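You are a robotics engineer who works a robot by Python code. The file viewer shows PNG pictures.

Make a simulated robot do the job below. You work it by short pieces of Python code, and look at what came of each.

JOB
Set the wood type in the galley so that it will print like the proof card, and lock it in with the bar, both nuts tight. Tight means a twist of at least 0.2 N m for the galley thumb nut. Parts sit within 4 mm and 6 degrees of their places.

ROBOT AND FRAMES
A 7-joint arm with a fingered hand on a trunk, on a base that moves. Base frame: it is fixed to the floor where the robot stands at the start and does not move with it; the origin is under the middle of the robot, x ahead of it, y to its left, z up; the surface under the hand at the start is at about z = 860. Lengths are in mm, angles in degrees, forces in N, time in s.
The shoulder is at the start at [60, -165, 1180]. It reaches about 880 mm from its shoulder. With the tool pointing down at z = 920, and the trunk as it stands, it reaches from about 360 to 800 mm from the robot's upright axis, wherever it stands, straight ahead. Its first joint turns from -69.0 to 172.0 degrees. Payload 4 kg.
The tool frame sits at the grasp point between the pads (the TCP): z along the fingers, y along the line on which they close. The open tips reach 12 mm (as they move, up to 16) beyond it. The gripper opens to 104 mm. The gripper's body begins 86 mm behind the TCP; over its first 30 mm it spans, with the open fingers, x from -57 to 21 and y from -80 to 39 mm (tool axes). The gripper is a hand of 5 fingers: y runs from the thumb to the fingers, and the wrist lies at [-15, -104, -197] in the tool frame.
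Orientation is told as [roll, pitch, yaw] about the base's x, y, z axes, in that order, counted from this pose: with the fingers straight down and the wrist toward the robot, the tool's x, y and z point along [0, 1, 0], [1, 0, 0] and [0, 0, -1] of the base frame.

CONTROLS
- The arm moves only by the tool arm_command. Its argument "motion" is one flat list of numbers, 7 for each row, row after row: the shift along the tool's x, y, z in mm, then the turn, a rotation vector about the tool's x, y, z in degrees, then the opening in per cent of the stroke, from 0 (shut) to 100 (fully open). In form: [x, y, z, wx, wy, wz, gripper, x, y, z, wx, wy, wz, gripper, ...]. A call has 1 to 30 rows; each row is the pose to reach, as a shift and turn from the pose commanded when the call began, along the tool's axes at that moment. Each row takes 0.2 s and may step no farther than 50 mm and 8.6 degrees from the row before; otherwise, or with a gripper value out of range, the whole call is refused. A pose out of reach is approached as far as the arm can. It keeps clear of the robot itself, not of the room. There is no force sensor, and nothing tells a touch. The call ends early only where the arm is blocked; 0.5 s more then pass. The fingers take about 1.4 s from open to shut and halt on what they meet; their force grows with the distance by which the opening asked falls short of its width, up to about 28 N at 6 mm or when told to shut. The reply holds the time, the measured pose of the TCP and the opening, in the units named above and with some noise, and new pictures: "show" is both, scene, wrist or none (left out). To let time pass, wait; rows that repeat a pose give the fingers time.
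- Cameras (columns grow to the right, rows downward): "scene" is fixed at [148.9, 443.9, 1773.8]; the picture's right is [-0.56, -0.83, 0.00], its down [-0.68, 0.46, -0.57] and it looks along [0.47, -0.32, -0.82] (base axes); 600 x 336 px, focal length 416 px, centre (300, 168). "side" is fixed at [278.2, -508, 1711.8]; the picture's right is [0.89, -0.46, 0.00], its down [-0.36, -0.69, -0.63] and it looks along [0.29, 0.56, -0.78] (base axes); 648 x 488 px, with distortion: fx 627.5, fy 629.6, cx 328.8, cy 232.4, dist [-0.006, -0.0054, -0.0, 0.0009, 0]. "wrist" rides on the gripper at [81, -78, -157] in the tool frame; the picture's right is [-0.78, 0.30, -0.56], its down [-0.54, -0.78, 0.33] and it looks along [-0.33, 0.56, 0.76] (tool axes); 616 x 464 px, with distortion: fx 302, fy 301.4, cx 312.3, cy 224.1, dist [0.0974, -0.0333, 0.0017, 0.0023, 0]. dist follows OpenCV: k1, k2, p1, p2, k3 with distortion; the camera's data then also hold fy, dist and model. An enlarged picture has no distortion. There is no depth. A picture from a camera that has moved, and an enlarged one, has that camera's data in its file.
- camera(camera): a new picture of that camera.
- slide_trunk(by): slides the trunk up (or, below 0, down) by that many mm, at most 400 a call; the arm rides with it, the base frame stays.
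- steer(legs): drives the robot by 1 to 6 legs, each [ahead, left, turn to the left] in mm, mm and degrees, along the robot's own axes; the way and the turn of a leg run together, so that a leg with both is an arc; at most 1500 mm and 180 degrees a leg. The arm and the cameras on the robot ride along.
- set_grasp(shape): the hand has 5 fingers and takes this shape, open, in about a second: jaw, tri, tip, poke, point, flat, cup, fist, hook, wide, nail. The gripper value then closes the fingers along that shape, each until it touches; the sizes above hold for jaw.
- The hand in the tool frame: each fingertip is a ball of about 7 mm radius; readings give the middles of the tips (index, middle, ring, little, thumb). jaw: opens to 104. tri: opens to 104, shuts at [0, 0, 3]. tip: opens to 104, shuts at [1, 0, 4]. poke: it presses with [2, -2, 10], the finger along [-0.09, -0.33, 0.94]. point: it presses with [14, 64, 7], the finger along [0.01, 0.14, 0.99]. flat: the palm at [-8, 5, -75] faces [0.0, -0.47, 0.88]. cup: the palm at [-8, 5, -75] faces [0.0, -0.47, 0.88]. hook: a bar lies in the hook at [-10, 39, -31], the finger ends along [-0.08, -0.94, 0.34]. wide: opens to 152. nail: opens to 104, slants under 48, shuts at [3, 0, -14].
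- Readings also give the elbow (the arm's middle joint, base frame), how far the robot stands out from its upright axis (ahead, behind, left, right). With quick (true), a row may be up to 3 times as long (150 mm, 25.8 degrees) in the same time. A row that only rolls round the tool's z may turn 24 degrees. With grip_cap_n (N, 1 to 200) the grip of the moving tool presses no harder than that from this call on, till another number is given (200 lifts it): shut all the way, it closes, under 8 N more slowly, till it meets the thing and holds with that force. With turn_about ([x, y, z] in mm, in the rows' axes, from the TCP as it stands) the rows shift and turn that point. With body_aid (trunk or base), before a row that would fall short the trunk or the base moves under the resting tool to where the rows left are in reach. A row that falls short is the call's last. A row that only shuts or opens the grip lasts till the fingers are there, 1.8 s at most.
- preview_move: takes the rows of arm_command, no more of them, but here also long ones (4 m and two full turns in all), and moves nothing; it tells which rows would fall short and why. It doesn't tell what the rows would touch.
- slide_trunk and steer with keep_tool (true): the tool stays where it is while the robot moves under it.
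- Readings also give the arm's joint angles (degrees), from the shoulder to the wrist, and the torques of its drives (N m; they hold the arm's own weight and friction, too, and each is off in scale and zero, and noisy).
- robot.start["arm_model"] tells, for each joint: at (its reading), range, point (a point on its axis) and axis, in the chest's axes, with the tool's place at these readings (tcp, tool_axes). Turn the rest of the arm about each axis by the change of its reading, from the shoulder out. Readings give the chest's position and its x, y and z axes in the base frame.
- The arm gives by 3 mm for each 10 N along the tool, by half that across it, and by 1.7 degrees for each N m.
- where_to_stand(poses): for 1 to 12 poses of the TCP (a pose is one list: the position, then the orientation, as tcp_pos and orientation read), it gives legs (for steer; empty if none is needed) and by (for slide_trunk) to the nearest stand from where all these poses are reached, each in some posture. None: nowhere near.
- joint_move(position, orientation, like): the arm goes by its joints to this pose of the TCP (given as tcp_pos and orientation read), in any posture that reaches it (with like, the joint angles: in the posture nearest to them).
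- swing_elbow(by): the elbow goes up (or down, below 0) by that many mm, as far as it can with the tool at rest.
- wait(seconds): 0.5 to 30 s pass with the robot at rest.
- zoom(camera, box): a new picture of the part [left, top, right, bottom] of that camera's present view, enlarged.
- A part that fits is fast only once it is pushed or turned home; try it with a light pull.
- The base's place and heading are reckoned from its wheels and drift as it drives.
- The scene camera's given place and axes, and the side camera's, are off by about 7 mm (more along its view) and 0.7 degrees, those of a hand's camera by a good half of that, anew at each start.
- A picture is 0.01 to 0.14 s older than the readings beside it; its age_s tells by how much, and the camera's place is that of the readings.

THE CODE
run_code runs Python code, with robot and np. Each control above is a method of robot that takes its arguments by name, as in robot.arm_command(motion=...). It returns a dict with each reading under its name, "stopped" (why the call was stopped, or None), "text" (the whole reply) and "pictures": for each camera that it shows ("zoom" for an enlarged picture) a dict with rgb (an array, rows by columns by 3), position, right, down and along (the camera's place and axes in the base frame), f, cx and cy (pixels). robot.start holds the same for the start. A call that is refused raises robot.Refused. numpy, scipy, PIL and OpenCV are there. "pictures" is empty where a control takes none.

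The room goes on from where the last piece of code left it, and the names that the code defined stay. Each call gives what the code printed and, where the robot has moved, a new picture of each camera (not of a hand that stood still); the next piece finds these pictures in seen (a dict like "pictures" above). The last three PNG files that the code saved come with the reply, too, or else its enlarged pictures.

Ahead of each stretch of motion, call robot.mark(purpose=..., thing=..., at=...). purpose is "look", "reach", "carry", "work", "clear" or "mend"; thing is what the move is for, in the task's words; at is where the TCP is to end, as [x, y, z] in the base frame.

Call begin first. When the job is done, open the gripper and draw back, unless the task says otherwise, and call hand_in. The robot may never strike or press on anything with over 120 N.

Request:
begin()

```text
The code runs in /workdir/runs/start0.
t: 0.0
tcp_pos: [345.4, 165.8, 1091.6]
orientation: [0.1, 0.0, 0.0]
gripper_width: 103.7
shape: jaw
fingertips: [[5.5, 57.9, 2.5], [-11.1, 58.9, 3.8], [-28.5, 59.1, 0.0], [-44.1, 57.4, -18.5], [-0.2, -59.3, 2.5]]
joint angles: [110.5, -1.2, -82.6, 117.2, 78.4, -104.1, 115.9]
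joint torques: [9.14, 2.16, 5.09, -2.43, -0.66, -0.13, 0.12]
elbow: [378.2, -139.6, 1302.2]
trunk travel left (down, up): [-675.0, 235.0]
robot x, y, heading: [0.3, -6.7, -0.1]
stands out: [457.0, 240.0, 240.0, 240.0]
chest position: [3.4, -1.0, 1180.2]
chest axes: [[1.0, 0.0, -0.0023], [0.0, 1.0, 0.0005], [0.0023, -0.0005, 1.0]]
at 0 s; pictures: scene, wrist, side
```

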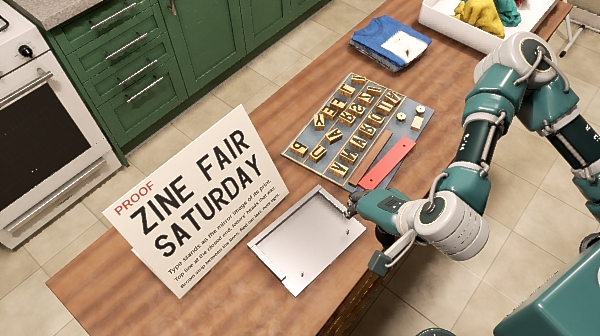

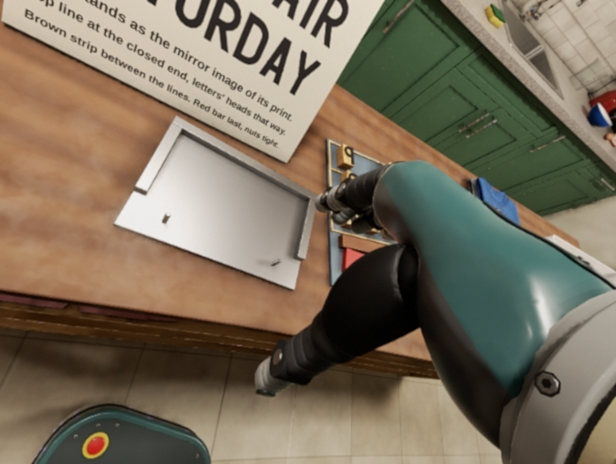

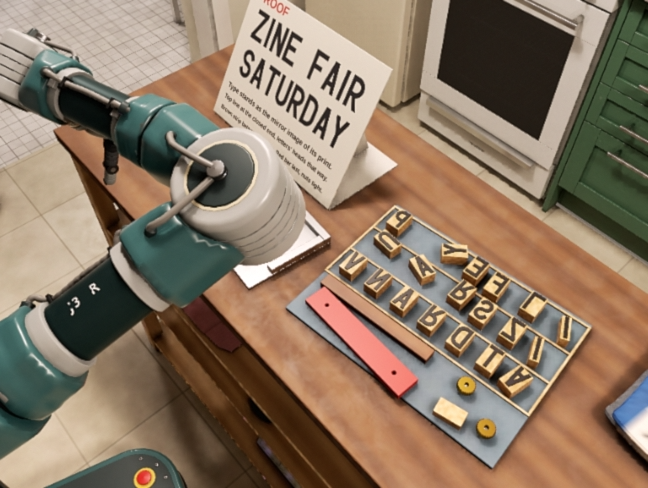

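```python
import os, json
from PIL import Image
print(robot.start.keys())
print(robot.start['arm_model'])
for k,p in robot.start['pictures'].items():
    print(k,{a:b for a,b in p.items() if a!='rgb'})
z1=robot.zoom(camera='scene',box=[90,90,310,310])
z2=robot.zoom(camera='side',box=[280,190,600,480])
z3=robot.zoom(camera='scene',box=[270,60,450,210])
for i,z in enumerate([z1,z2,z3]):
    p=z['pictures']['zoom']; print(p['rgb'].shape,{a:b for a,b in p.items() if a!='rgb'})
    Image.fromarray(p['rgb']).save(f'z{i}.png')
```

```text
dict_keys(['stopped', 'text', 't', 'tcp_pos', 'orientation', 'gripper_width', 'shape', 'fingertips', 'joint angles', 'joint torques', 'elbow', 'trunk travel left (down, up)', 'robot x, y, heading', 'stands out', 'chest position', 'chest axes', 'pictures', 'arm_model'])
{'at': [110.53, -1.18, -82.64, 117.23, 78.42, -104.09, 115.9], 'range': [[-66.0, 170.0], [-23.0, 147.0], [-147.0, 147.0], [2.0, 144.0], [-164.0, 164.0], [-115.0, 115.0], [-172.0, 172.0]], 'point': [[57.3, -94.5, 0.1], [57.3, -164.5, 0.1], [152.8, -162.3, 36.1], [374.1, -137.6, 122.3], [340.5, -38.8, 123.3], [234.9, 151.0, 109.9], [268.2, 151.0, 66.1]], 'axis': [[0.0, -1.0, 0.0005], [0.3529, -0.0004, -0.9357], [0.9355, 0.0208, 0.3528], [-0.3475, -0.1276, 0.929], [-0.4852, 0.8722, -0.0616], [0.7164, 0.4369, 0.544], [0.6045, 0.0008, -0.7966]], 'slides': [False, False, False, False, False, False, False], 'tcp': [340.0, 166.2, -87.0], 'tool_axes': [[-0.0005, 1.0, 0.0006], [1.0, 0.0005, 0.0034], [0.0034, 0.0006, -1.0]]}
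scene {'position': array([ 148.9,  443.9, 1773.8]), 'right': array([-0.5638, -0.8259,  0.    ]), 'down': array([-0.6797,  0.4639, -0.5682]), 'along': array([ 0.4693, -0.3203, -0.8229]), 'f': 416.2, 'cx': 300.0, 'cy': 168.0, 'age_s': 0.099}
wrist {'position': array([ 267.8,  245.7, 1247.7]), 'right': array([ 0.2983, -0.7774,  0.5539]), 'down': array([-0.7766, -0.535 , -0.3326]), 'along': array([ 0.5549, -0.331 , -0.7633]), 'f': 302.0, 'cx': 312.3, 'cy': 224.1, 'fy': 301.4, 'dist': array([ 0.0974, -0.0333,  0.0017,  0.0023,  0.    ]), 'model': 'radial', 'age_s': 0.12}
side {'position': array([ 278.2, -508. , 1711.8]), 'right': array([ 0.8894, -0.4571,  0.    ]), 'down': array([-0.3551, -0.6909, -0.6297]), 'along': array([ 0.2878,  0.5601, -0.7768]), 'f': 627.5, 'cx': 328.8, 'cy': 232.4, 'fy': 629.6, 'dist': array([-0.006 , -0.0054, -0.    ,  0.0009,  0.    ]), 'model': 'radial', 'age_s': 0.113}
(336, 600, 3) {'position': array([ 148.9,  443.9, 1773.8]), 'right': array([-0.5638, -0.8259,  0.    ]), 'down': array([-0.6797,  0.4639, -0.5682]), 'along': array([ 0.4693, -0.3203, -0.8229]), 'f': 635.6, 'cx': 452.7, 'cy': 119.1, 'age_s': 0.099}
(488, 648, 3) {'position': array([ 278.2, -508. , 1711.8]), 'right': array([ 0.8894, -0.4571,  0.    ]), 'down': array([-0.3551, -0.6909, -0.6297]), 'along': array([ 0.2878,  0.5601, -0.7768]), 'f': 1056.7, 'cx': 136.6, 'cy': 71.1, 'age_s': 0.113}
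(336, 600, 3) {'position': array([ 148.9,  443.9, 1773.8]), 'right': array([-0.5638, -0.8259,  0.    ]), 'down': array([-0.6797,  0.4639, -0.5682]), 'along': array([ 0.4693, -0.3203, -0.8229]), 'f': 932.2, 'cx': 165.6, 'cy': 241.9, 'age_s': 0.099}
at 0 s; pictures: z0.png, z1.png, z2.png
```

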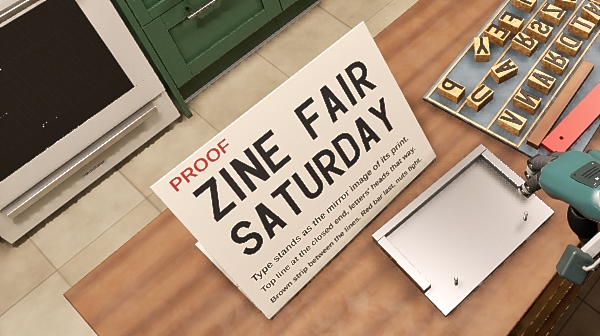

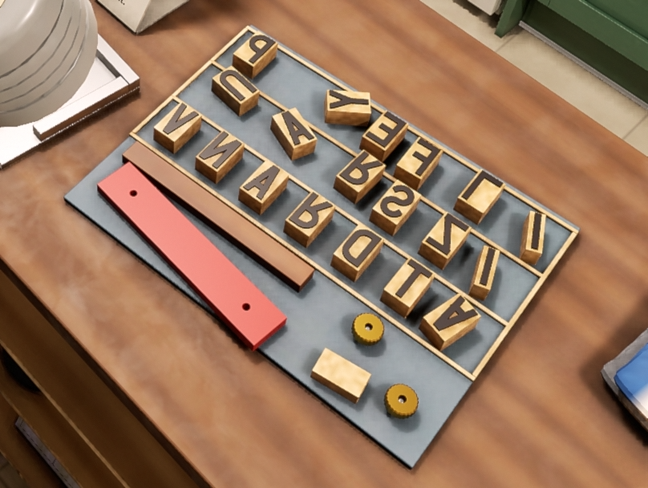

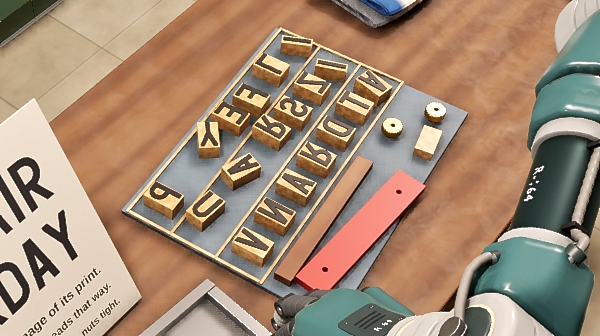

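```python
import cv2, pickle
from scipy.spatial.transform import Rotation as Rot
from scipy.optimize import least_squares
np.set_printoptions(precision=2,suppress=True,linewidth=160)
def proj(p,X):
    X=np.asarray(X,float); d=X-p['position']
    x=d@p['right']; y=d@p['down']; z=d@p['along']
    x=x/z;y=y/z
    if 'dist' in p and p['dist'] is not None:
        k1,k2,p1,p2,k3=p['dist']; r2=x*x+y*y
        rad=1+k1*r2+k2*r2**2+k3*r2**3
        x,y=x*rad+2*p1*x*y+p2*(r2+2*x*x), y*rad+p1*(r2+2*y*y)+2*p2*x*y
    return np.stack([p['cx']+p['f']*x,p['cy']+p.get('fy',p['f'])*y],-1)
def ray(p,uv):
    uv=np.asarray(uv,float)
    x=(uv[...,0]-p['cx'])/p['f']; y=(uv[...,1]-p['cy'])/p.get('fy',p['f'])
    if 'dist' in p and p['dist'] is not None:
        k1,k2,p1,p2,k3=p['dist']; x0,y0=x.copy(),y.copy()
        for i in range(30):
            r2=x*x+y*y; rad=1+k1*r2+k2*r2**2+k3*r2**3
            x,y=(x0-2*p1*x*y-p2*(r2+2*x*x))/rad,(y0-p1*(r2+2*y*y)-2*p2*x*y)/rad
    d=x[...,None]*p['right']+y[...,None]*p['down']+p['along']
    return d/np.linalg.norm(d,axis=-1,keepdims=True)
def back(p,uv,z):
    d=ray(p,uv); t=(z-p['position'][2])/d[...,2]
    return p['position']+t[...,None]*d
def ortho(ps,xr,yr,z,s=3):
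    # picture: up = +x, right = -y
    if isinstance(ps,dict): ps=[ps]
    xs=np.arange(xr[1],xr[0],-1/s); ys=np.arange(yr[1],yr[0],-1/s)
    X=np.stack(np.broadcast_arrays(xs[:,None],ys[None,:],z+0.0),-1)
    acc=np.zeros(X.shape[:2]+(3,)); w=np.zeros(X.shape[:2])
    for p in ps:
        uv=proj(p,X).astype(np.float32); H,W=p['rgb'].shape[:2]
        im=cv2.remap(p['rgb'],uv[...,0],uv[...,1],cv2.INTER_CUBIC)
        m=np.clip(np.minimum(np.minimum(uv[...,0]-1,W-2-uv[...,0]),np.minimum(uv[...,1]-1,H-2-uv[...,1])),0,20)
        m=m*(((X-p['position'])@p['along'])>0)
        acc+=im*m[...,None]; w+=m
    return (acc/np.maximum(w,1e-6)[...,None]).astype(np.uint8)
def grid(im,xr,yr,s,step=20):
    im=im.copy()
    for x in range(int(np.ceil(xr[0]/step)*step),int(xr[1])+1,step):
        r=int(round((xr[1]-x)*s)); cv2.line(im,(0,r),(8,r),(0,255,255),1); cv2.putText(im,str(x),(10,r+4),0,0.4,(0,255,255),1)
    for y in range(int(np.ceil(yr[0]/step)*step),int(yr[1])+1,step):
        c=int(round((yr[1]-y)*s)); cv2.line(im,(c,0),(c,8),(0,255,255),1); cv2.putText(im,str(y),(c-12,20),0,0.4,(0,255,255),1)
    return im
def save(im,n): Image.fromarray(im).save(n)
def zm(cam,box): return robot.zoom(camera=cam,box=[float(b) for b in box])['pictures']['zoom']
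def tiles(cam,box,w,h):
    out=[]
    nx=int(np.ceil((box[2]-box[0]-w)/(w*0.88)))+1; ny=int(np.ceil((box[3]-box[1]-h)/(h*0.88)))+1
    for x in np.linspace(box[0],box[2]-w,max(nx,1)):
        for y in np.linspace(box[1],box[3]-h,max(ny,1)):
            out.append(zm(cam,[x,y,x+w,y+h]))
    return out
sideT0=tiles('side',[280,195,600,475],108,81)
sceneT0=tiles('scene',[240,65,445,305],100,56)
print(len(sideT0),len(sceneT0))
xr=(360,680);yr=(-280,90)
save(grid(ortho(sideT0,xr,yr,885,3),xr,yr,3),'a.png')
save(grid(ortho(sceneT0,xr,yr,885,3),xr,yr,3),'b.png')
xr=(360,600);yr=(90,370)
save(grid(ortho(sceneT0,xr,yr,865,3),xr,yr,3),'c.png')
```

```text
16 15
at 0 s; pictures: a.png, b.png, c.png
```

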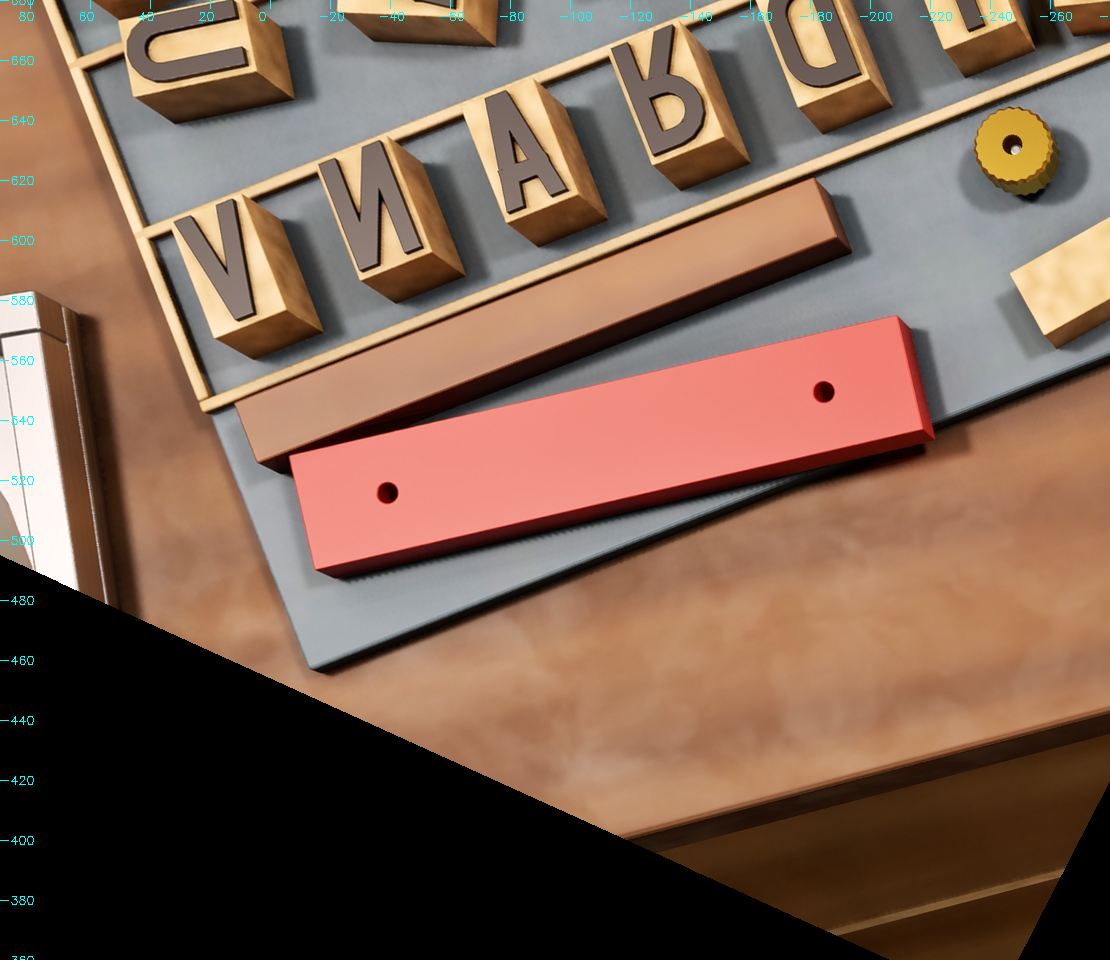

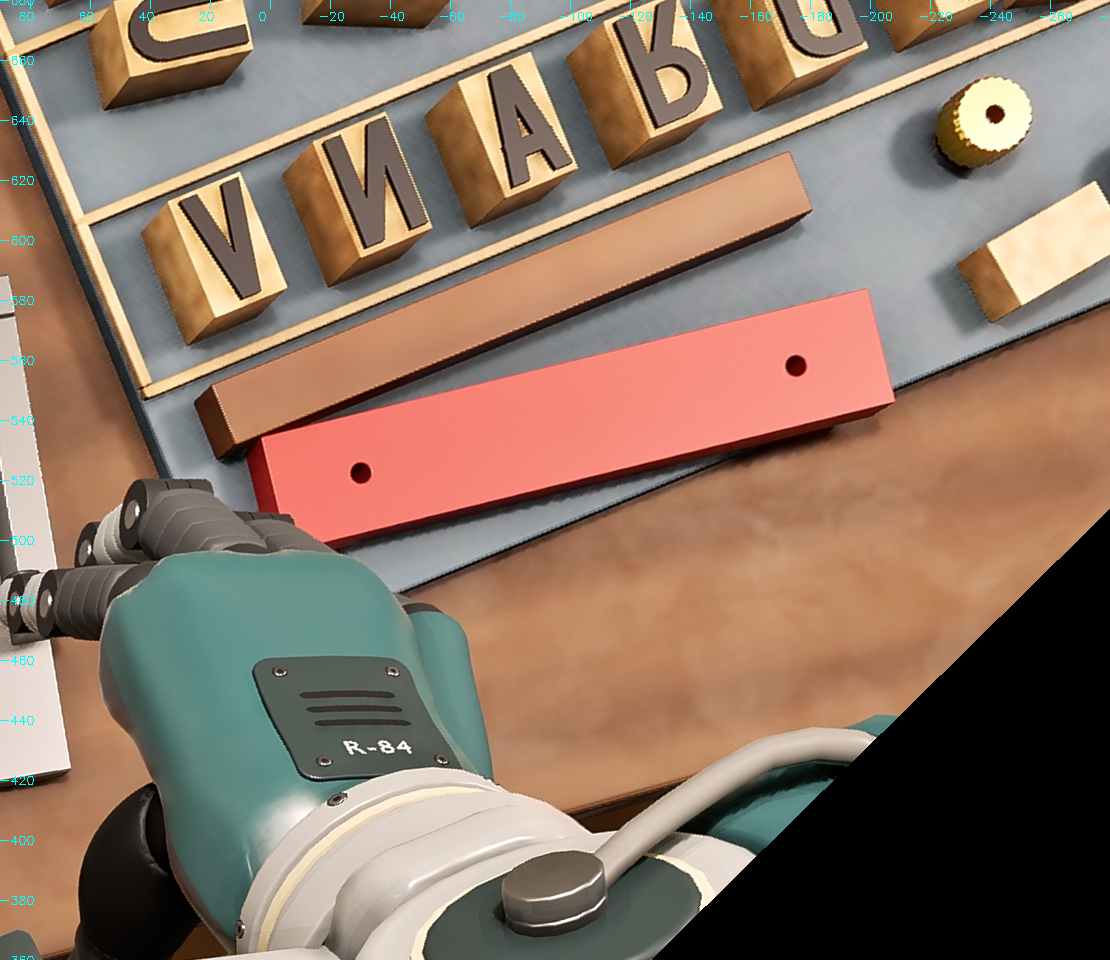

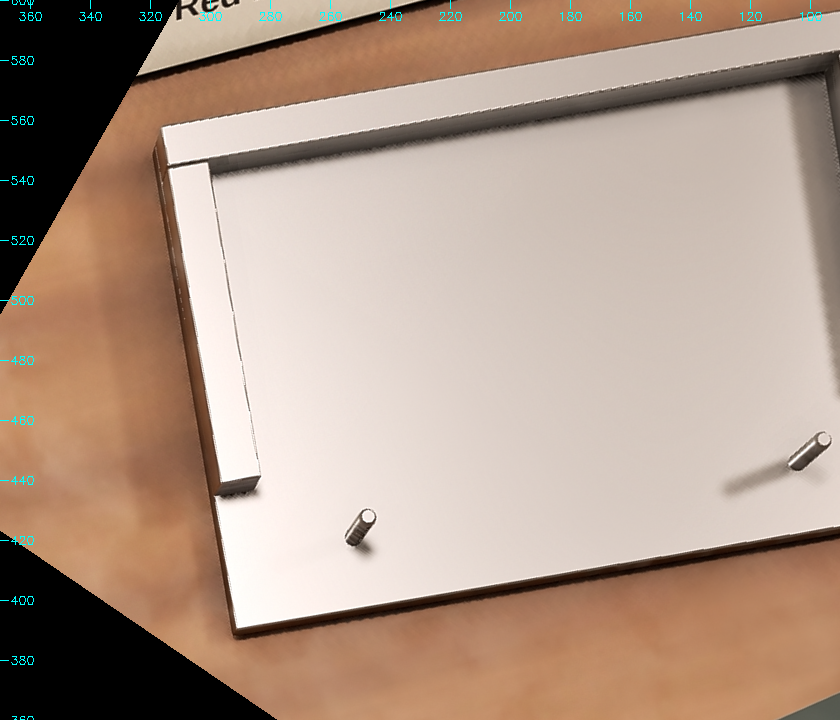

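```python
xr=(450,850);yr=(-350,110)
save(grid(ortho(sideT0,xr,yr,888,2.8),xr,yr,2.8),'a.png')
save(grid(ortho(sceneT0,xr,yr,888,2.8),xr,yr,2.8),'b.png')
xr=(370,620);yr=(30,340)
save(grid(ortho(sceneT0,xr,yr,865,4),xr,yr,4),'c.png')
```

```text
at 0 s; pictures: a.png, b.png, c.png
```

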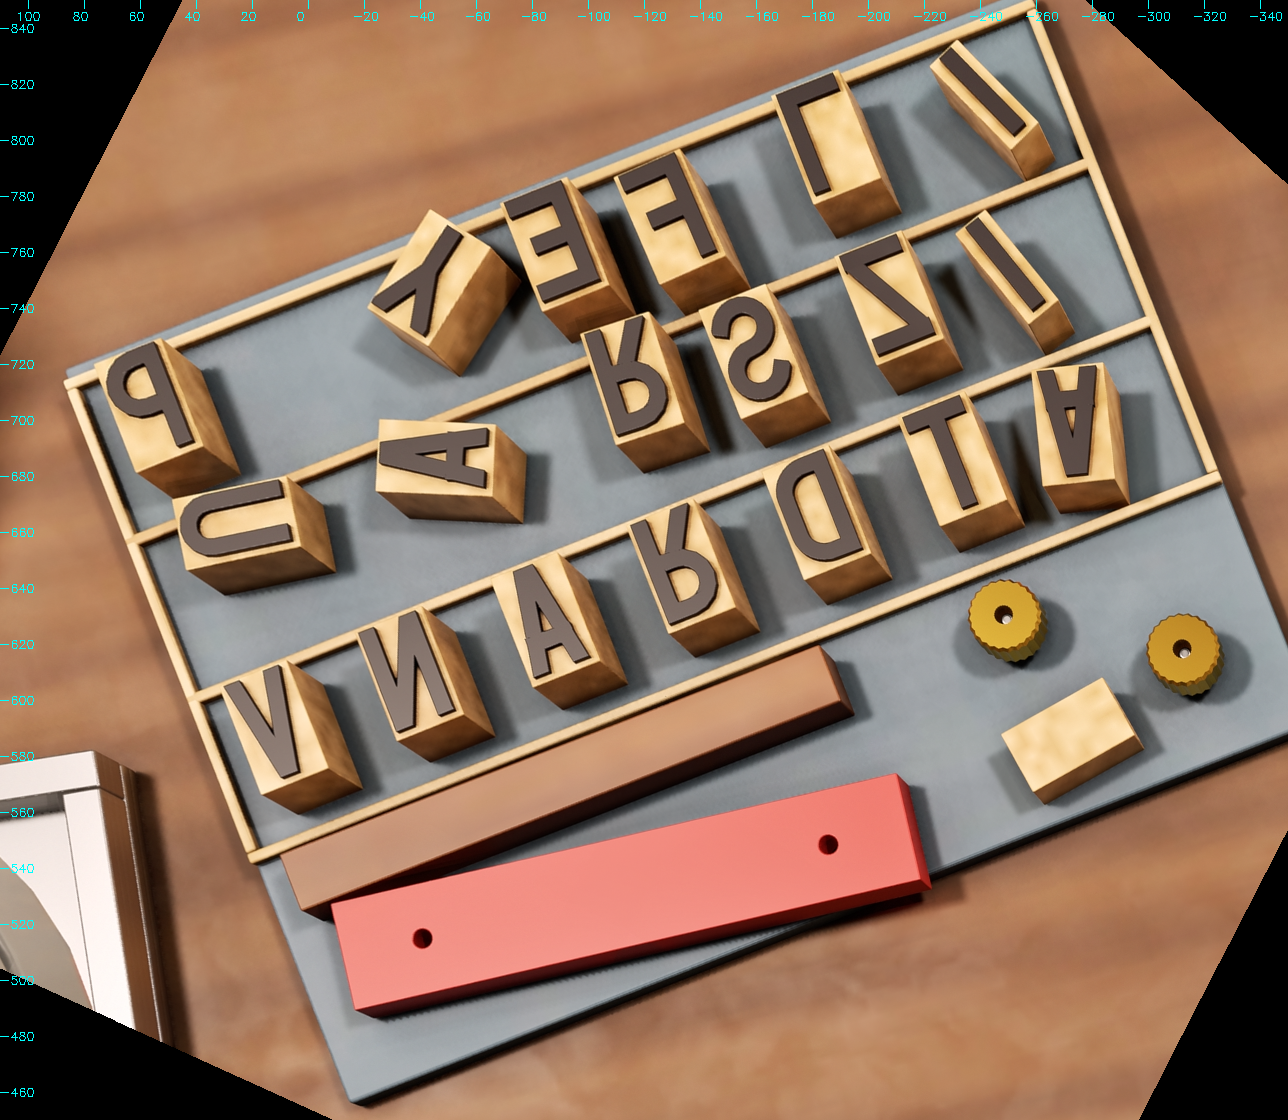

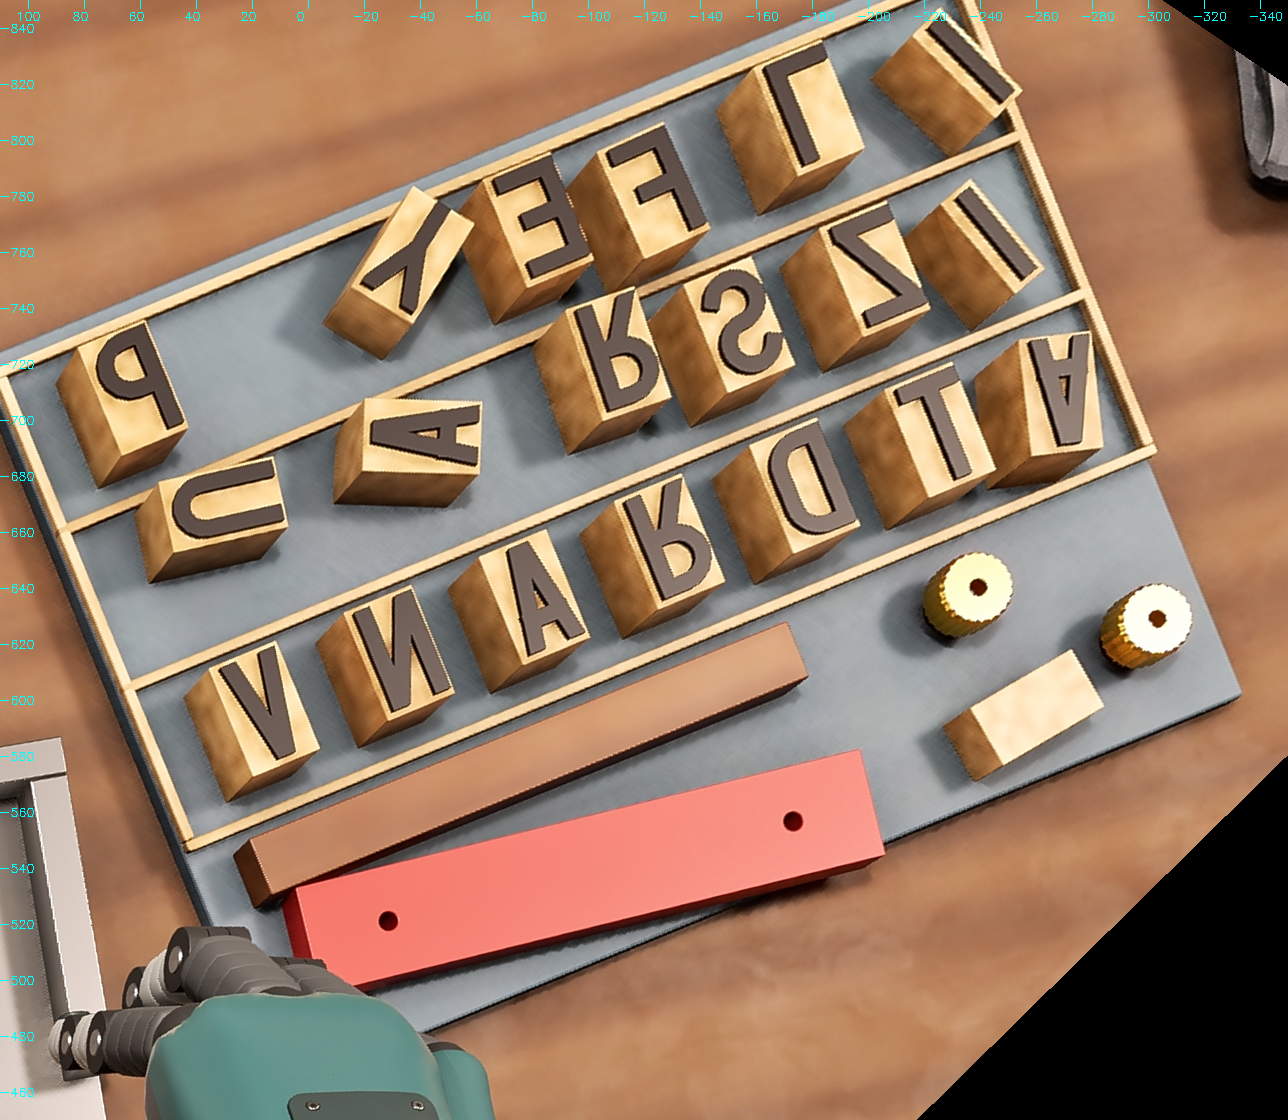

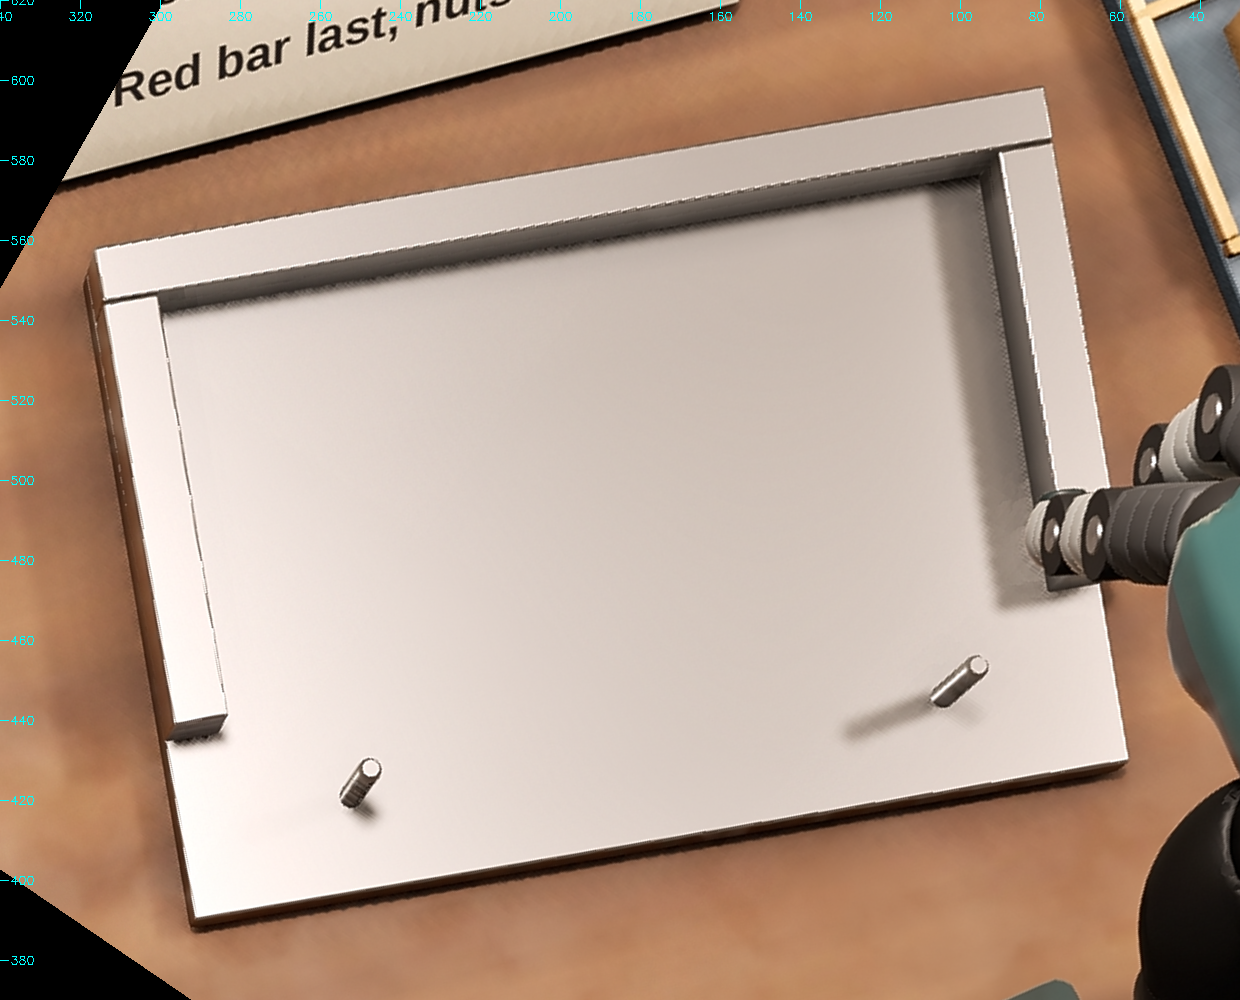

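```python
r=robot.camera(camera='wrist'); print(r.keys()); print(r['text'])
wristT0=tiles('wrist',[100,100,400,310],104,78)
print(len(wristT0),{a:b for a,b in wristT0[0].items() if a!='rgb'})
xr=(370,620);yr=(30,340)
save(grid(ortho(wristT0,xr,yr,865,4),xr,yr,4),'a.png')
# card rectified
cardT=tiles('scene',[95,95,300,305],100,56)
p=robot.start['pictures']['scene']
src=np.float32([[102,211],[242,104],[290,192],[180,298]])
Hm=cv2.getPerspectiveTransform(np.float32([[0,0],[1100,0],[1100,800],[0,800]]),src)
g=np.stack(np.meshgrid(np.arange(1100),np.arange(800)),-1).astype(np.float32)
uv=cv2.perspectiveTransform(g,Hm); X=p['position']+ray(p,uv)*800
acc=np.zeros((800,1100,3));w=np.zeros((800,1100))
for q in cardT:
    u=proj(q,X).astype(np.float32);H,W=q['rgb'].shape[:2]
    m=np.clip(np.minimum(np.minimum(u[...,0]-1,W-2-u[...,0]),np.minimum(u[...,1]-1,H-2-u[...,1])),0,20)
    acc+=cv2.remap(q['rgb'],u[...,0],u[...,1],cv2.INTER_CUBIC)*m[...,None];w+=m
save((acc/np.maximum(w,1e-6)[...,None]).astype(np.uint8),'b.png')
save(zm('side',[430,345,510,445])['rgb'],'c.png')
```

```text
dict_keys(['stopped', 'text', 'taken', 'pictures'])
taken
12 {'position': array([ 267.8,  245.7, 1247.7]), 'right': array([ 0.3 , -0.78,  0.55]), 'down': array([-0.78, -0.54, -0.33]), 'along': array([ 0.55, -0.33, -0.76]), 'f': 1813.4, 'cx': 1243.0, 'cy': 731.0, 'age_s': 0.12}
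at 0 s; pictures: a.png, b.png, c.png
```

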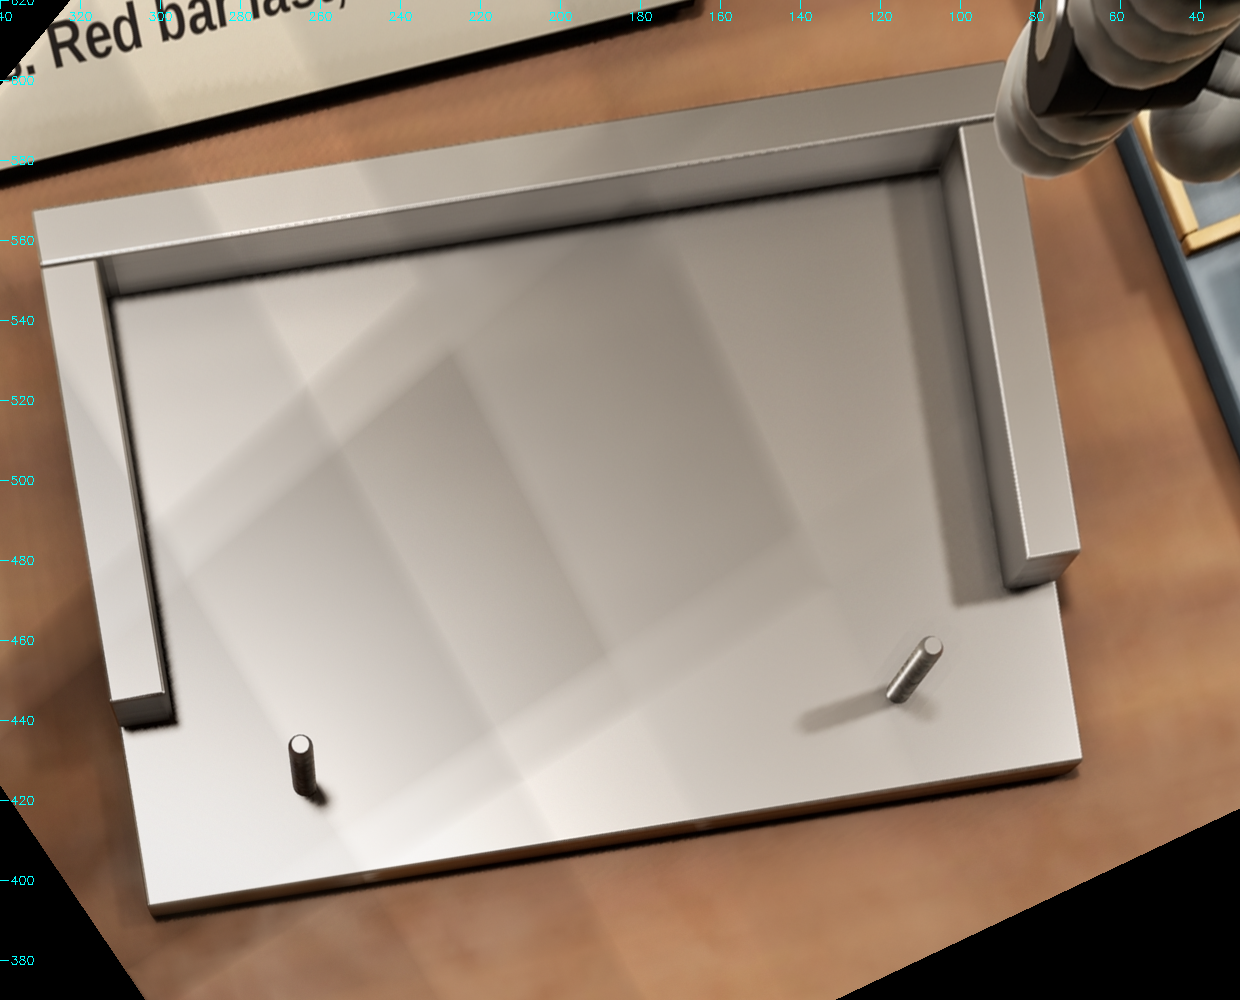

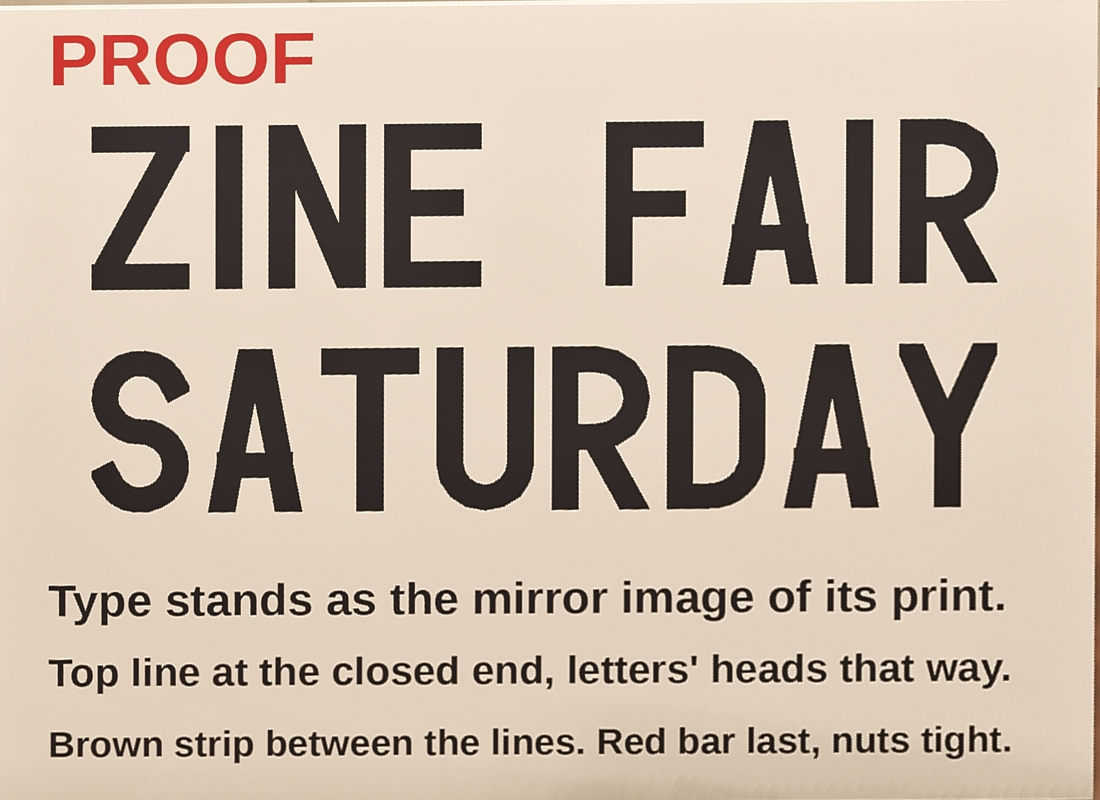

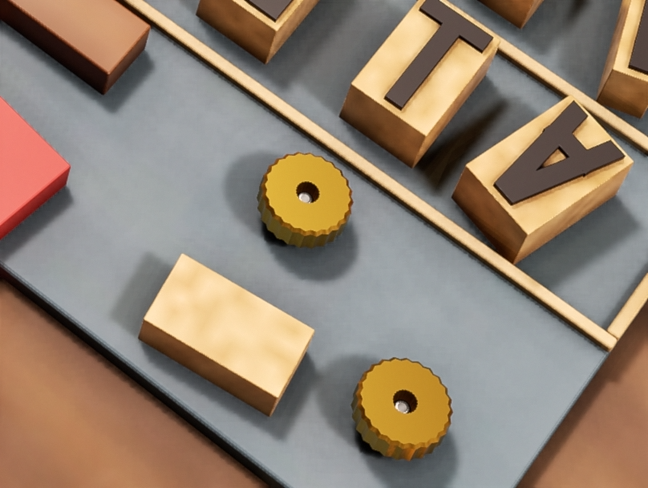

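```python
def rot_view(p,Xc,size_mm,out=600):
    # virtual camera looking at Xc with upright vertical
    a=Xc-p[0]['position']; D=np.linalg.norm(a); a/=D
    r=np.cross(a,[0,0,1]); r/=np.linalg.norm(r); d=np.cross(a,r)
    g=(np.arange(out)-out/2)/out*size_mm
    X=Xc+g[None,:,None]*r+g[:,None,None]*d
    acc=np.zeros((out,out,3));w=np.zeros((out,out))
    for q in p:
        u=proj(q,X).astype(np.float32);H,W=q['rgb'].shape[:2]
        m=np.clip(np.minimum(np.minimum(u[...,0]-1,W-2-u[...,0]),np.minimum(u[...,1]-1,H-2-u[...,1])),0,20)
        acc+=cv2.remap(q['rgb'],u[...,0],u[...,1],cv2.INTER_CUBIC)*m[...,None];w+=m
    return (acc/np.maximum(w,1e-6)[...,None]).astype(np.uint8)
def gam(im,g=0.6): return (255*(im/255.)**g).astype(np.uint8)
a=np.hstack([rot_view(sideT0,np.array([628,-250,885.]),60),rot_view(sideT0,np.array([616,-314,885.]),60)])
b=np.hstack([rot_view(sceneT0,np.array([638,-237,888.]),60),rot_view(sceneT0,np.array([627,-301,888.]),60)])
save(gam(np.vstack([a,b])),'a.png')
save(np.hstack([rot_view(wristT0,np.array([428,265,865.]),50),rot_view(wristT0,np.array([452,111,865.]),50)]),'b.png')
save(zm('wrist',[230,130,450,410])['rgb'],'c.png')
```

```text
at 0 s; pictures: a.png, b.png, c.png
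```

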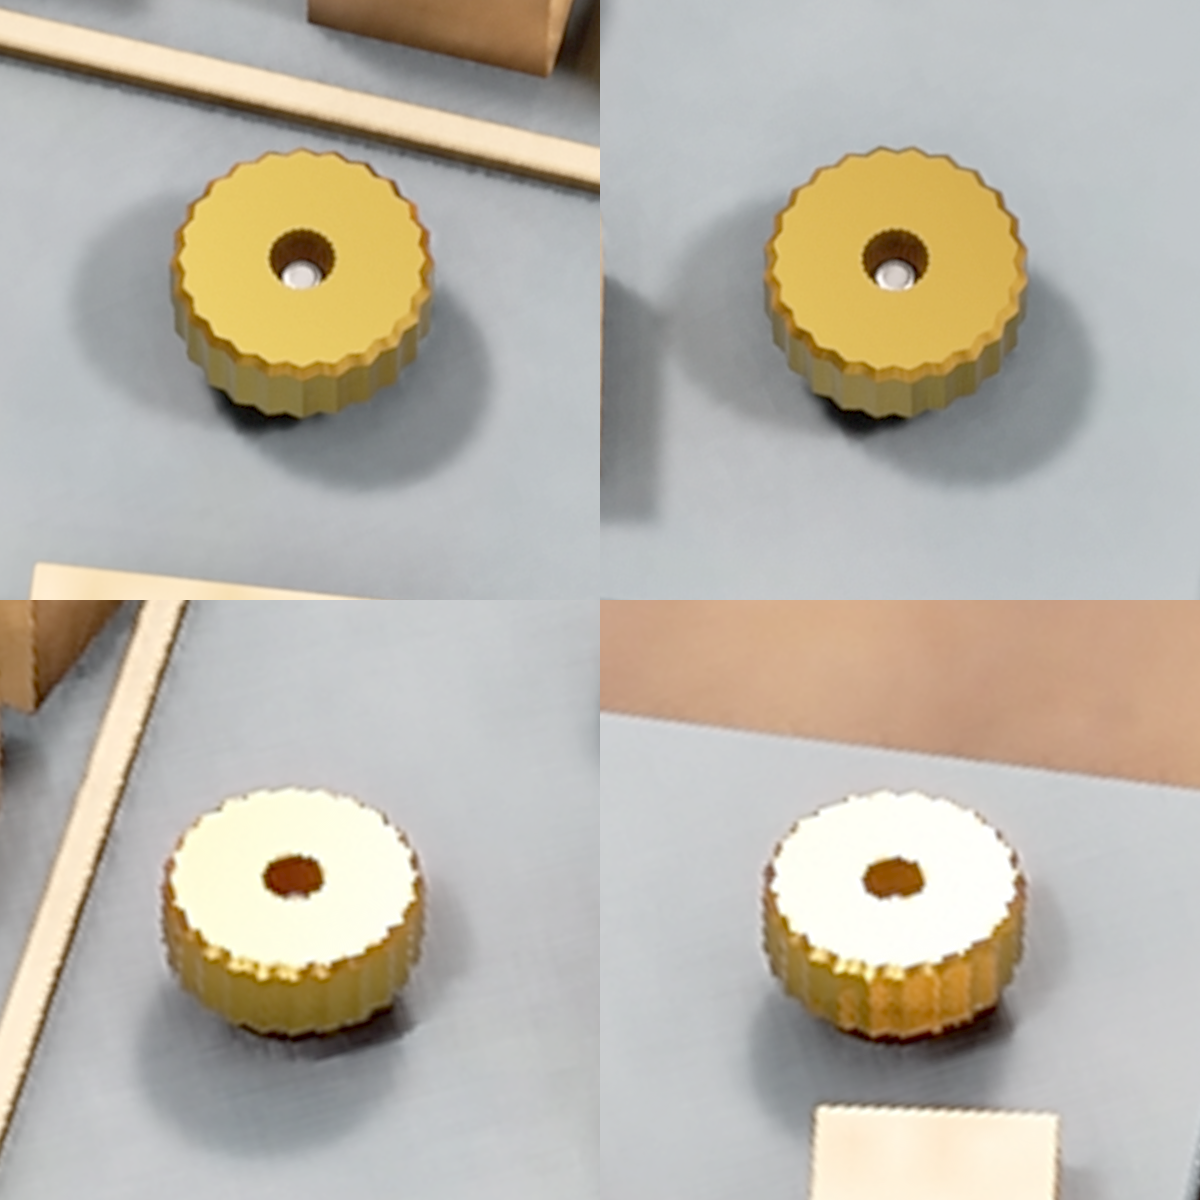

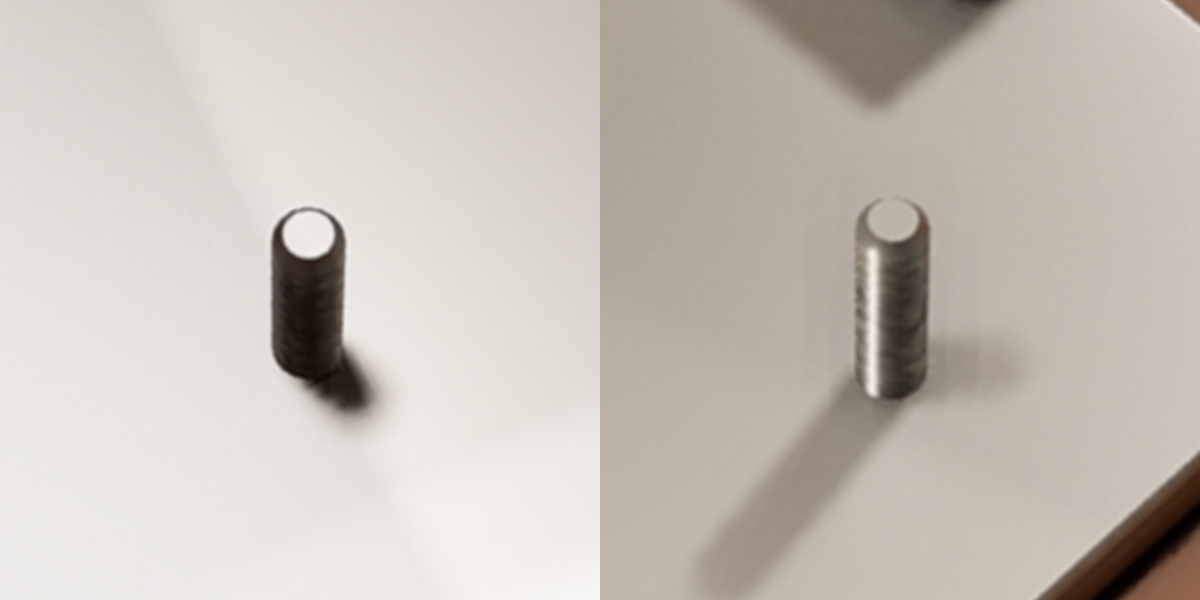

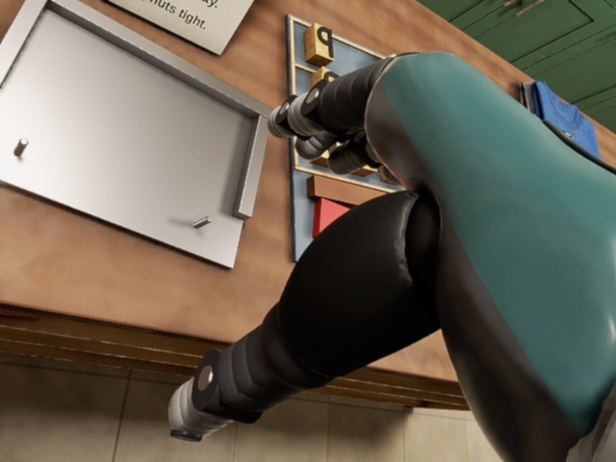

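```python
AM=robot.start['arm_model']
q0=np.array(AM['at']); rng=np.array(AM['range']); PT=np.array(AM['point']); AX=np.array(AM['axis']); AX/=np.linalg.norm(AX,axis=1)[:,None]
TCP0=np.array(AM['tcp']); RT0=np.array(AM['tool_axes']).T
R00=np.array([[0,1,0],[1,0,0],[0,0,-1.]]).T
def ori2R(o): return Rot.from_euler('xyz',o,degrees=True).as_matrix()@R00
def R2ori(R): return Rot.from_matrix(R@R00.T).as_euler('xyz',degrees=True)
def rv(a,t):
    K=np.array([[0,-a[2],a[1]],[a[2],0,-a[0]],[-a[1],a[0],0]]); return np.eye(3)+np.sin(t)*K+(1-np.cos(t))*K@K
def fk(q,full=False):
    R=np.eye(3);t=np.zeros(3);pts=[];axs=[]
    for i in range(7):
        pts.append(R@PT[i]+t);axs.append(R@AX[i])
        Ri=rv(AX[i],np.radians(q[i]-q0[i])); t=t+R@(PT[i]-Ri@PT[i]); R=R@Ri
    if full: return R@TCP0+t,R@RT0,np.array(pts),np.array(axs)
    return R@TCP0+t,R@RT0
def ik(p,R,q,iters=80,mid=0.05):
    q=np.array(q,float)
    for it in range(iters):
        pp,RR,pts,axs=fk(q,True)
        e=np.r_[p-pp,200*Rot.from_matrix(R@RR.T).as_rotvec()]
        J=np.vstack([np.cross(axs,pp-pts).T,200*axs.T])
        if np.linalg.norm(e)<0.3 and it>15: break
        Ji=J.T@np.linalg.inv(J@J.T+25*np.eye(6))
        c=(q-rng.mean(1))/(np.diff(rng,axis=1)[:,0]/2)
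        dq=Ji@e+(np.eye(7)-Ji@J)@(-mid*4*c**7)*(it<iters-15)
        dq*=min(1,0.3/max(1e-9,np.abs(dq).max()))
        q=np.clip(q+np.degrees(dq),rng[:,0],rng[:,1])
    pp,RR=fk(q); return q,np.linalg.norm(np.r_[p-pp,200*Rot.from_matrix(R@RR.T).as_rotvec()])
print(np.linalg.norm(PT[3]-PT[1]),np.linalg.norm(PT[5]-PT[3]), RT0.T@(PT[5]-TCP0), RT0.T@AX[6])
def yawrange(P,base=(0,0,0),cz=1180):
    Rb=rv([0,0,1],np.radians(base[2])); p=Rb.T@(np.array(P)-[base[0]+3.4,base[1]-1,cz])
    res=[]
    for y0 in (20,-10,50):
        qs,e=ik(p,Rb.T@ori2R([0,0,y0]),[70,30,-60,90,60,-60,90],200)
        if e<1:break
    if e>1: return None
    for sg in (-1,1):
        q=qs.copy();y=y0
        while abs(y)<270:
            q2,e=ik(p,Rb.T@ori2R([0,0,y+sg*10]),q,60)
            if e>1.5:break
            q=q2;y+=sg*10
        res.append((y,q.round().astype(int).tolist()))
    return res
import time;t=time.time()
locs=dict(R1=(720,-110,880),R2=(655,-128,880),A3=(705,-268,880),Y=(755,-35,880),I2=(820,-238,880),GL=(530,290,880),GR=(560,110,880),studL=(425,258,890),studR=(450,110,890))
for b,cz in [((0,0,0),1180),((90,120,0),1180),((90,120,0),1300)]:
    print(b,cz)
    for k,P in locs.items(): print(' ',k,yawrange(P,b,cz))
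print(time.time()-t)
```

```text
340.615164078172 320.6561398133521 [ -15.03 -104.44 -197.27] [0.  0.6 0.8]
(0, 0, 0) 1180
  R1 [(-80, [79, -2, -85, 24, 45, -94, 108]), (70, [74, 17, -61, 30, 95, -71, -67])]
  R2 [(-120, [84, -2, -107, 22, 82, -108, 142]), (110, [77, 15, -67, 23, 104, -94, -104])]
  A3 [(-100, [80, 10, -85, 22, 49, -96, 112]), (60, [71, 31, -57, 32, 97, -73, -69])]
  Y [(-50, [78, -7, -79, 22, 37, -79, 85]), (50, [75, 9, -65, 30, 86, -57, -40])]
  I2 None
  GL [(-10, [75, -22, -91, 59, 39, -88, 93]), (110, [74, -18, -77, 35, 100, -69, -65])]
  GR [(-100, [86, -20, -111, 37, 89, -109, 155]), (160, [80, -19, -82, 7, 105, -107, -131])]
  studL [(-20, [85, -20, -102, 82, 56, -100, 123]), (170, [78, -23, -88, 38, 113, -97, -108])]
  studR [(-80, [101, -13, -119, 82, 100, -98, 169]), (250, [92, -11, -111, 69, 105, -108, -172])]
(90, 120, 0) 1180
  R1 [(-150, [83, 6, -109, 13, 92, -113, 155]), (120, [79, 20, -74, 16, 106, -104, -123])]
  R2 [(-140, [96, 27, -123, 63, 104, -103, 171]), (190, [88, 28, -108, 50, 108, -110, -169])]
  A3 [(-140, [85, 26, -106, 29, 82, -106, 141]), (80, [71, 42, -57, 29, 103, -92, -98])]
  Y [(-120, [82, -4, -103, 13, 75, -107, 135]), (100, [75, 20, -64, 26, 102, -90, -97])]
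  I2 [(-80, [77, 21, -73, 27, 37, -83, 90]), (30, [72, 36, -57, 29, 90, -60, -48])]
  GL [(-80, [94, -21, -114, 69, 95, -104, 167]), (240, [87, -22, -108, 52, 106, -111, -167])]
  GR [(-80, [99, 7, -119, 97, 88, -98, 168]), (240, [94, 7, -113, 82, 105, -104, -168])]
  studL [(-50, [100, -16, -112, 105, 87, -100, 170]), (270, [95, -16, -110, 91, 104, -105, -165])]
  studR [(-50, [99, 10, -116, 127, 74, -102, 168]), (270, [101, 6, -117, 113, 99, -98, -167])]
(90, 120, 0) 1300
  R1 [(-120, [67, 11, -77, 29, 47, -102, 139]), (90, [61, 28, -58, 30, 100, -80, -99])]
  R2 [(-140, [73, 24, -100, 49, 81, -103, 168]), (180, [71, 19, -96, 27, 98, -105, -172])]
  A3 [(-130, [68, 16, -66, 10, 38, -93, 127]), (60, [55, 42, -49, 31, 101, -71, -88])]
  Y [(-100, [66, -2, -68, 19, 30, -95, 123]), (80, [62, 21, -60, 30, 99, -70, -86])]
  I2 [(-60, [66, 21, -71, 25, 34, -61, 78]), (10, [62, 32, -61, 27, 84, -40, -28])]
  GL [(-90, [65, -22, -101, 51, 64, -111, 167]), (200, [67, -22, -98, 29, 99, -103, -146])]
  GR [(-90, [71, 9, -105, 83, 67, -107, 170]), (240, [79, 4, -114, 71, 93, -99, -171])]
  studL [(-60, [68, -13, -111, 92, 62, -112, 171]), (270, [77, -18, -117, 81, 89, -102, -167])]
  studR [(-80, [-6, -23, -30, 107, -64, -113, 85]), (270, [85, 3, -124, 104, 85, -94, -167])]
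14.703268051147461
at 0 s; pictures: none, as the robot has not moved
```

```python
S0=robot.start['pictures']
sceneW=tiles('scene',[0,0,600,336],300,168); sideW=tiles('side',[0,0,648,488],324,244); wristW=tiles('wrist',[0,0,616,464],308,232)
xr=(100,1000);yr=(-600,700)
a=grid(ortho(sceneW,xr,yr,860,0.9),xr,yr,0.9,100)
b=grid(ortho(sideW,xr,yr,860,0.9),xr,yr,0.9,100)
save(a,'a.png');save(b,'b.png')
save(np.hstack([gam(zm('side',[60,230,400,488])['rgb']),cv2.resize(gam(zm('wrist',[0,250,300,464])['rgb']),(648,488))]),'c.png')
```

```text
at 0 s; pictures: a.png, b.png, c.png
```

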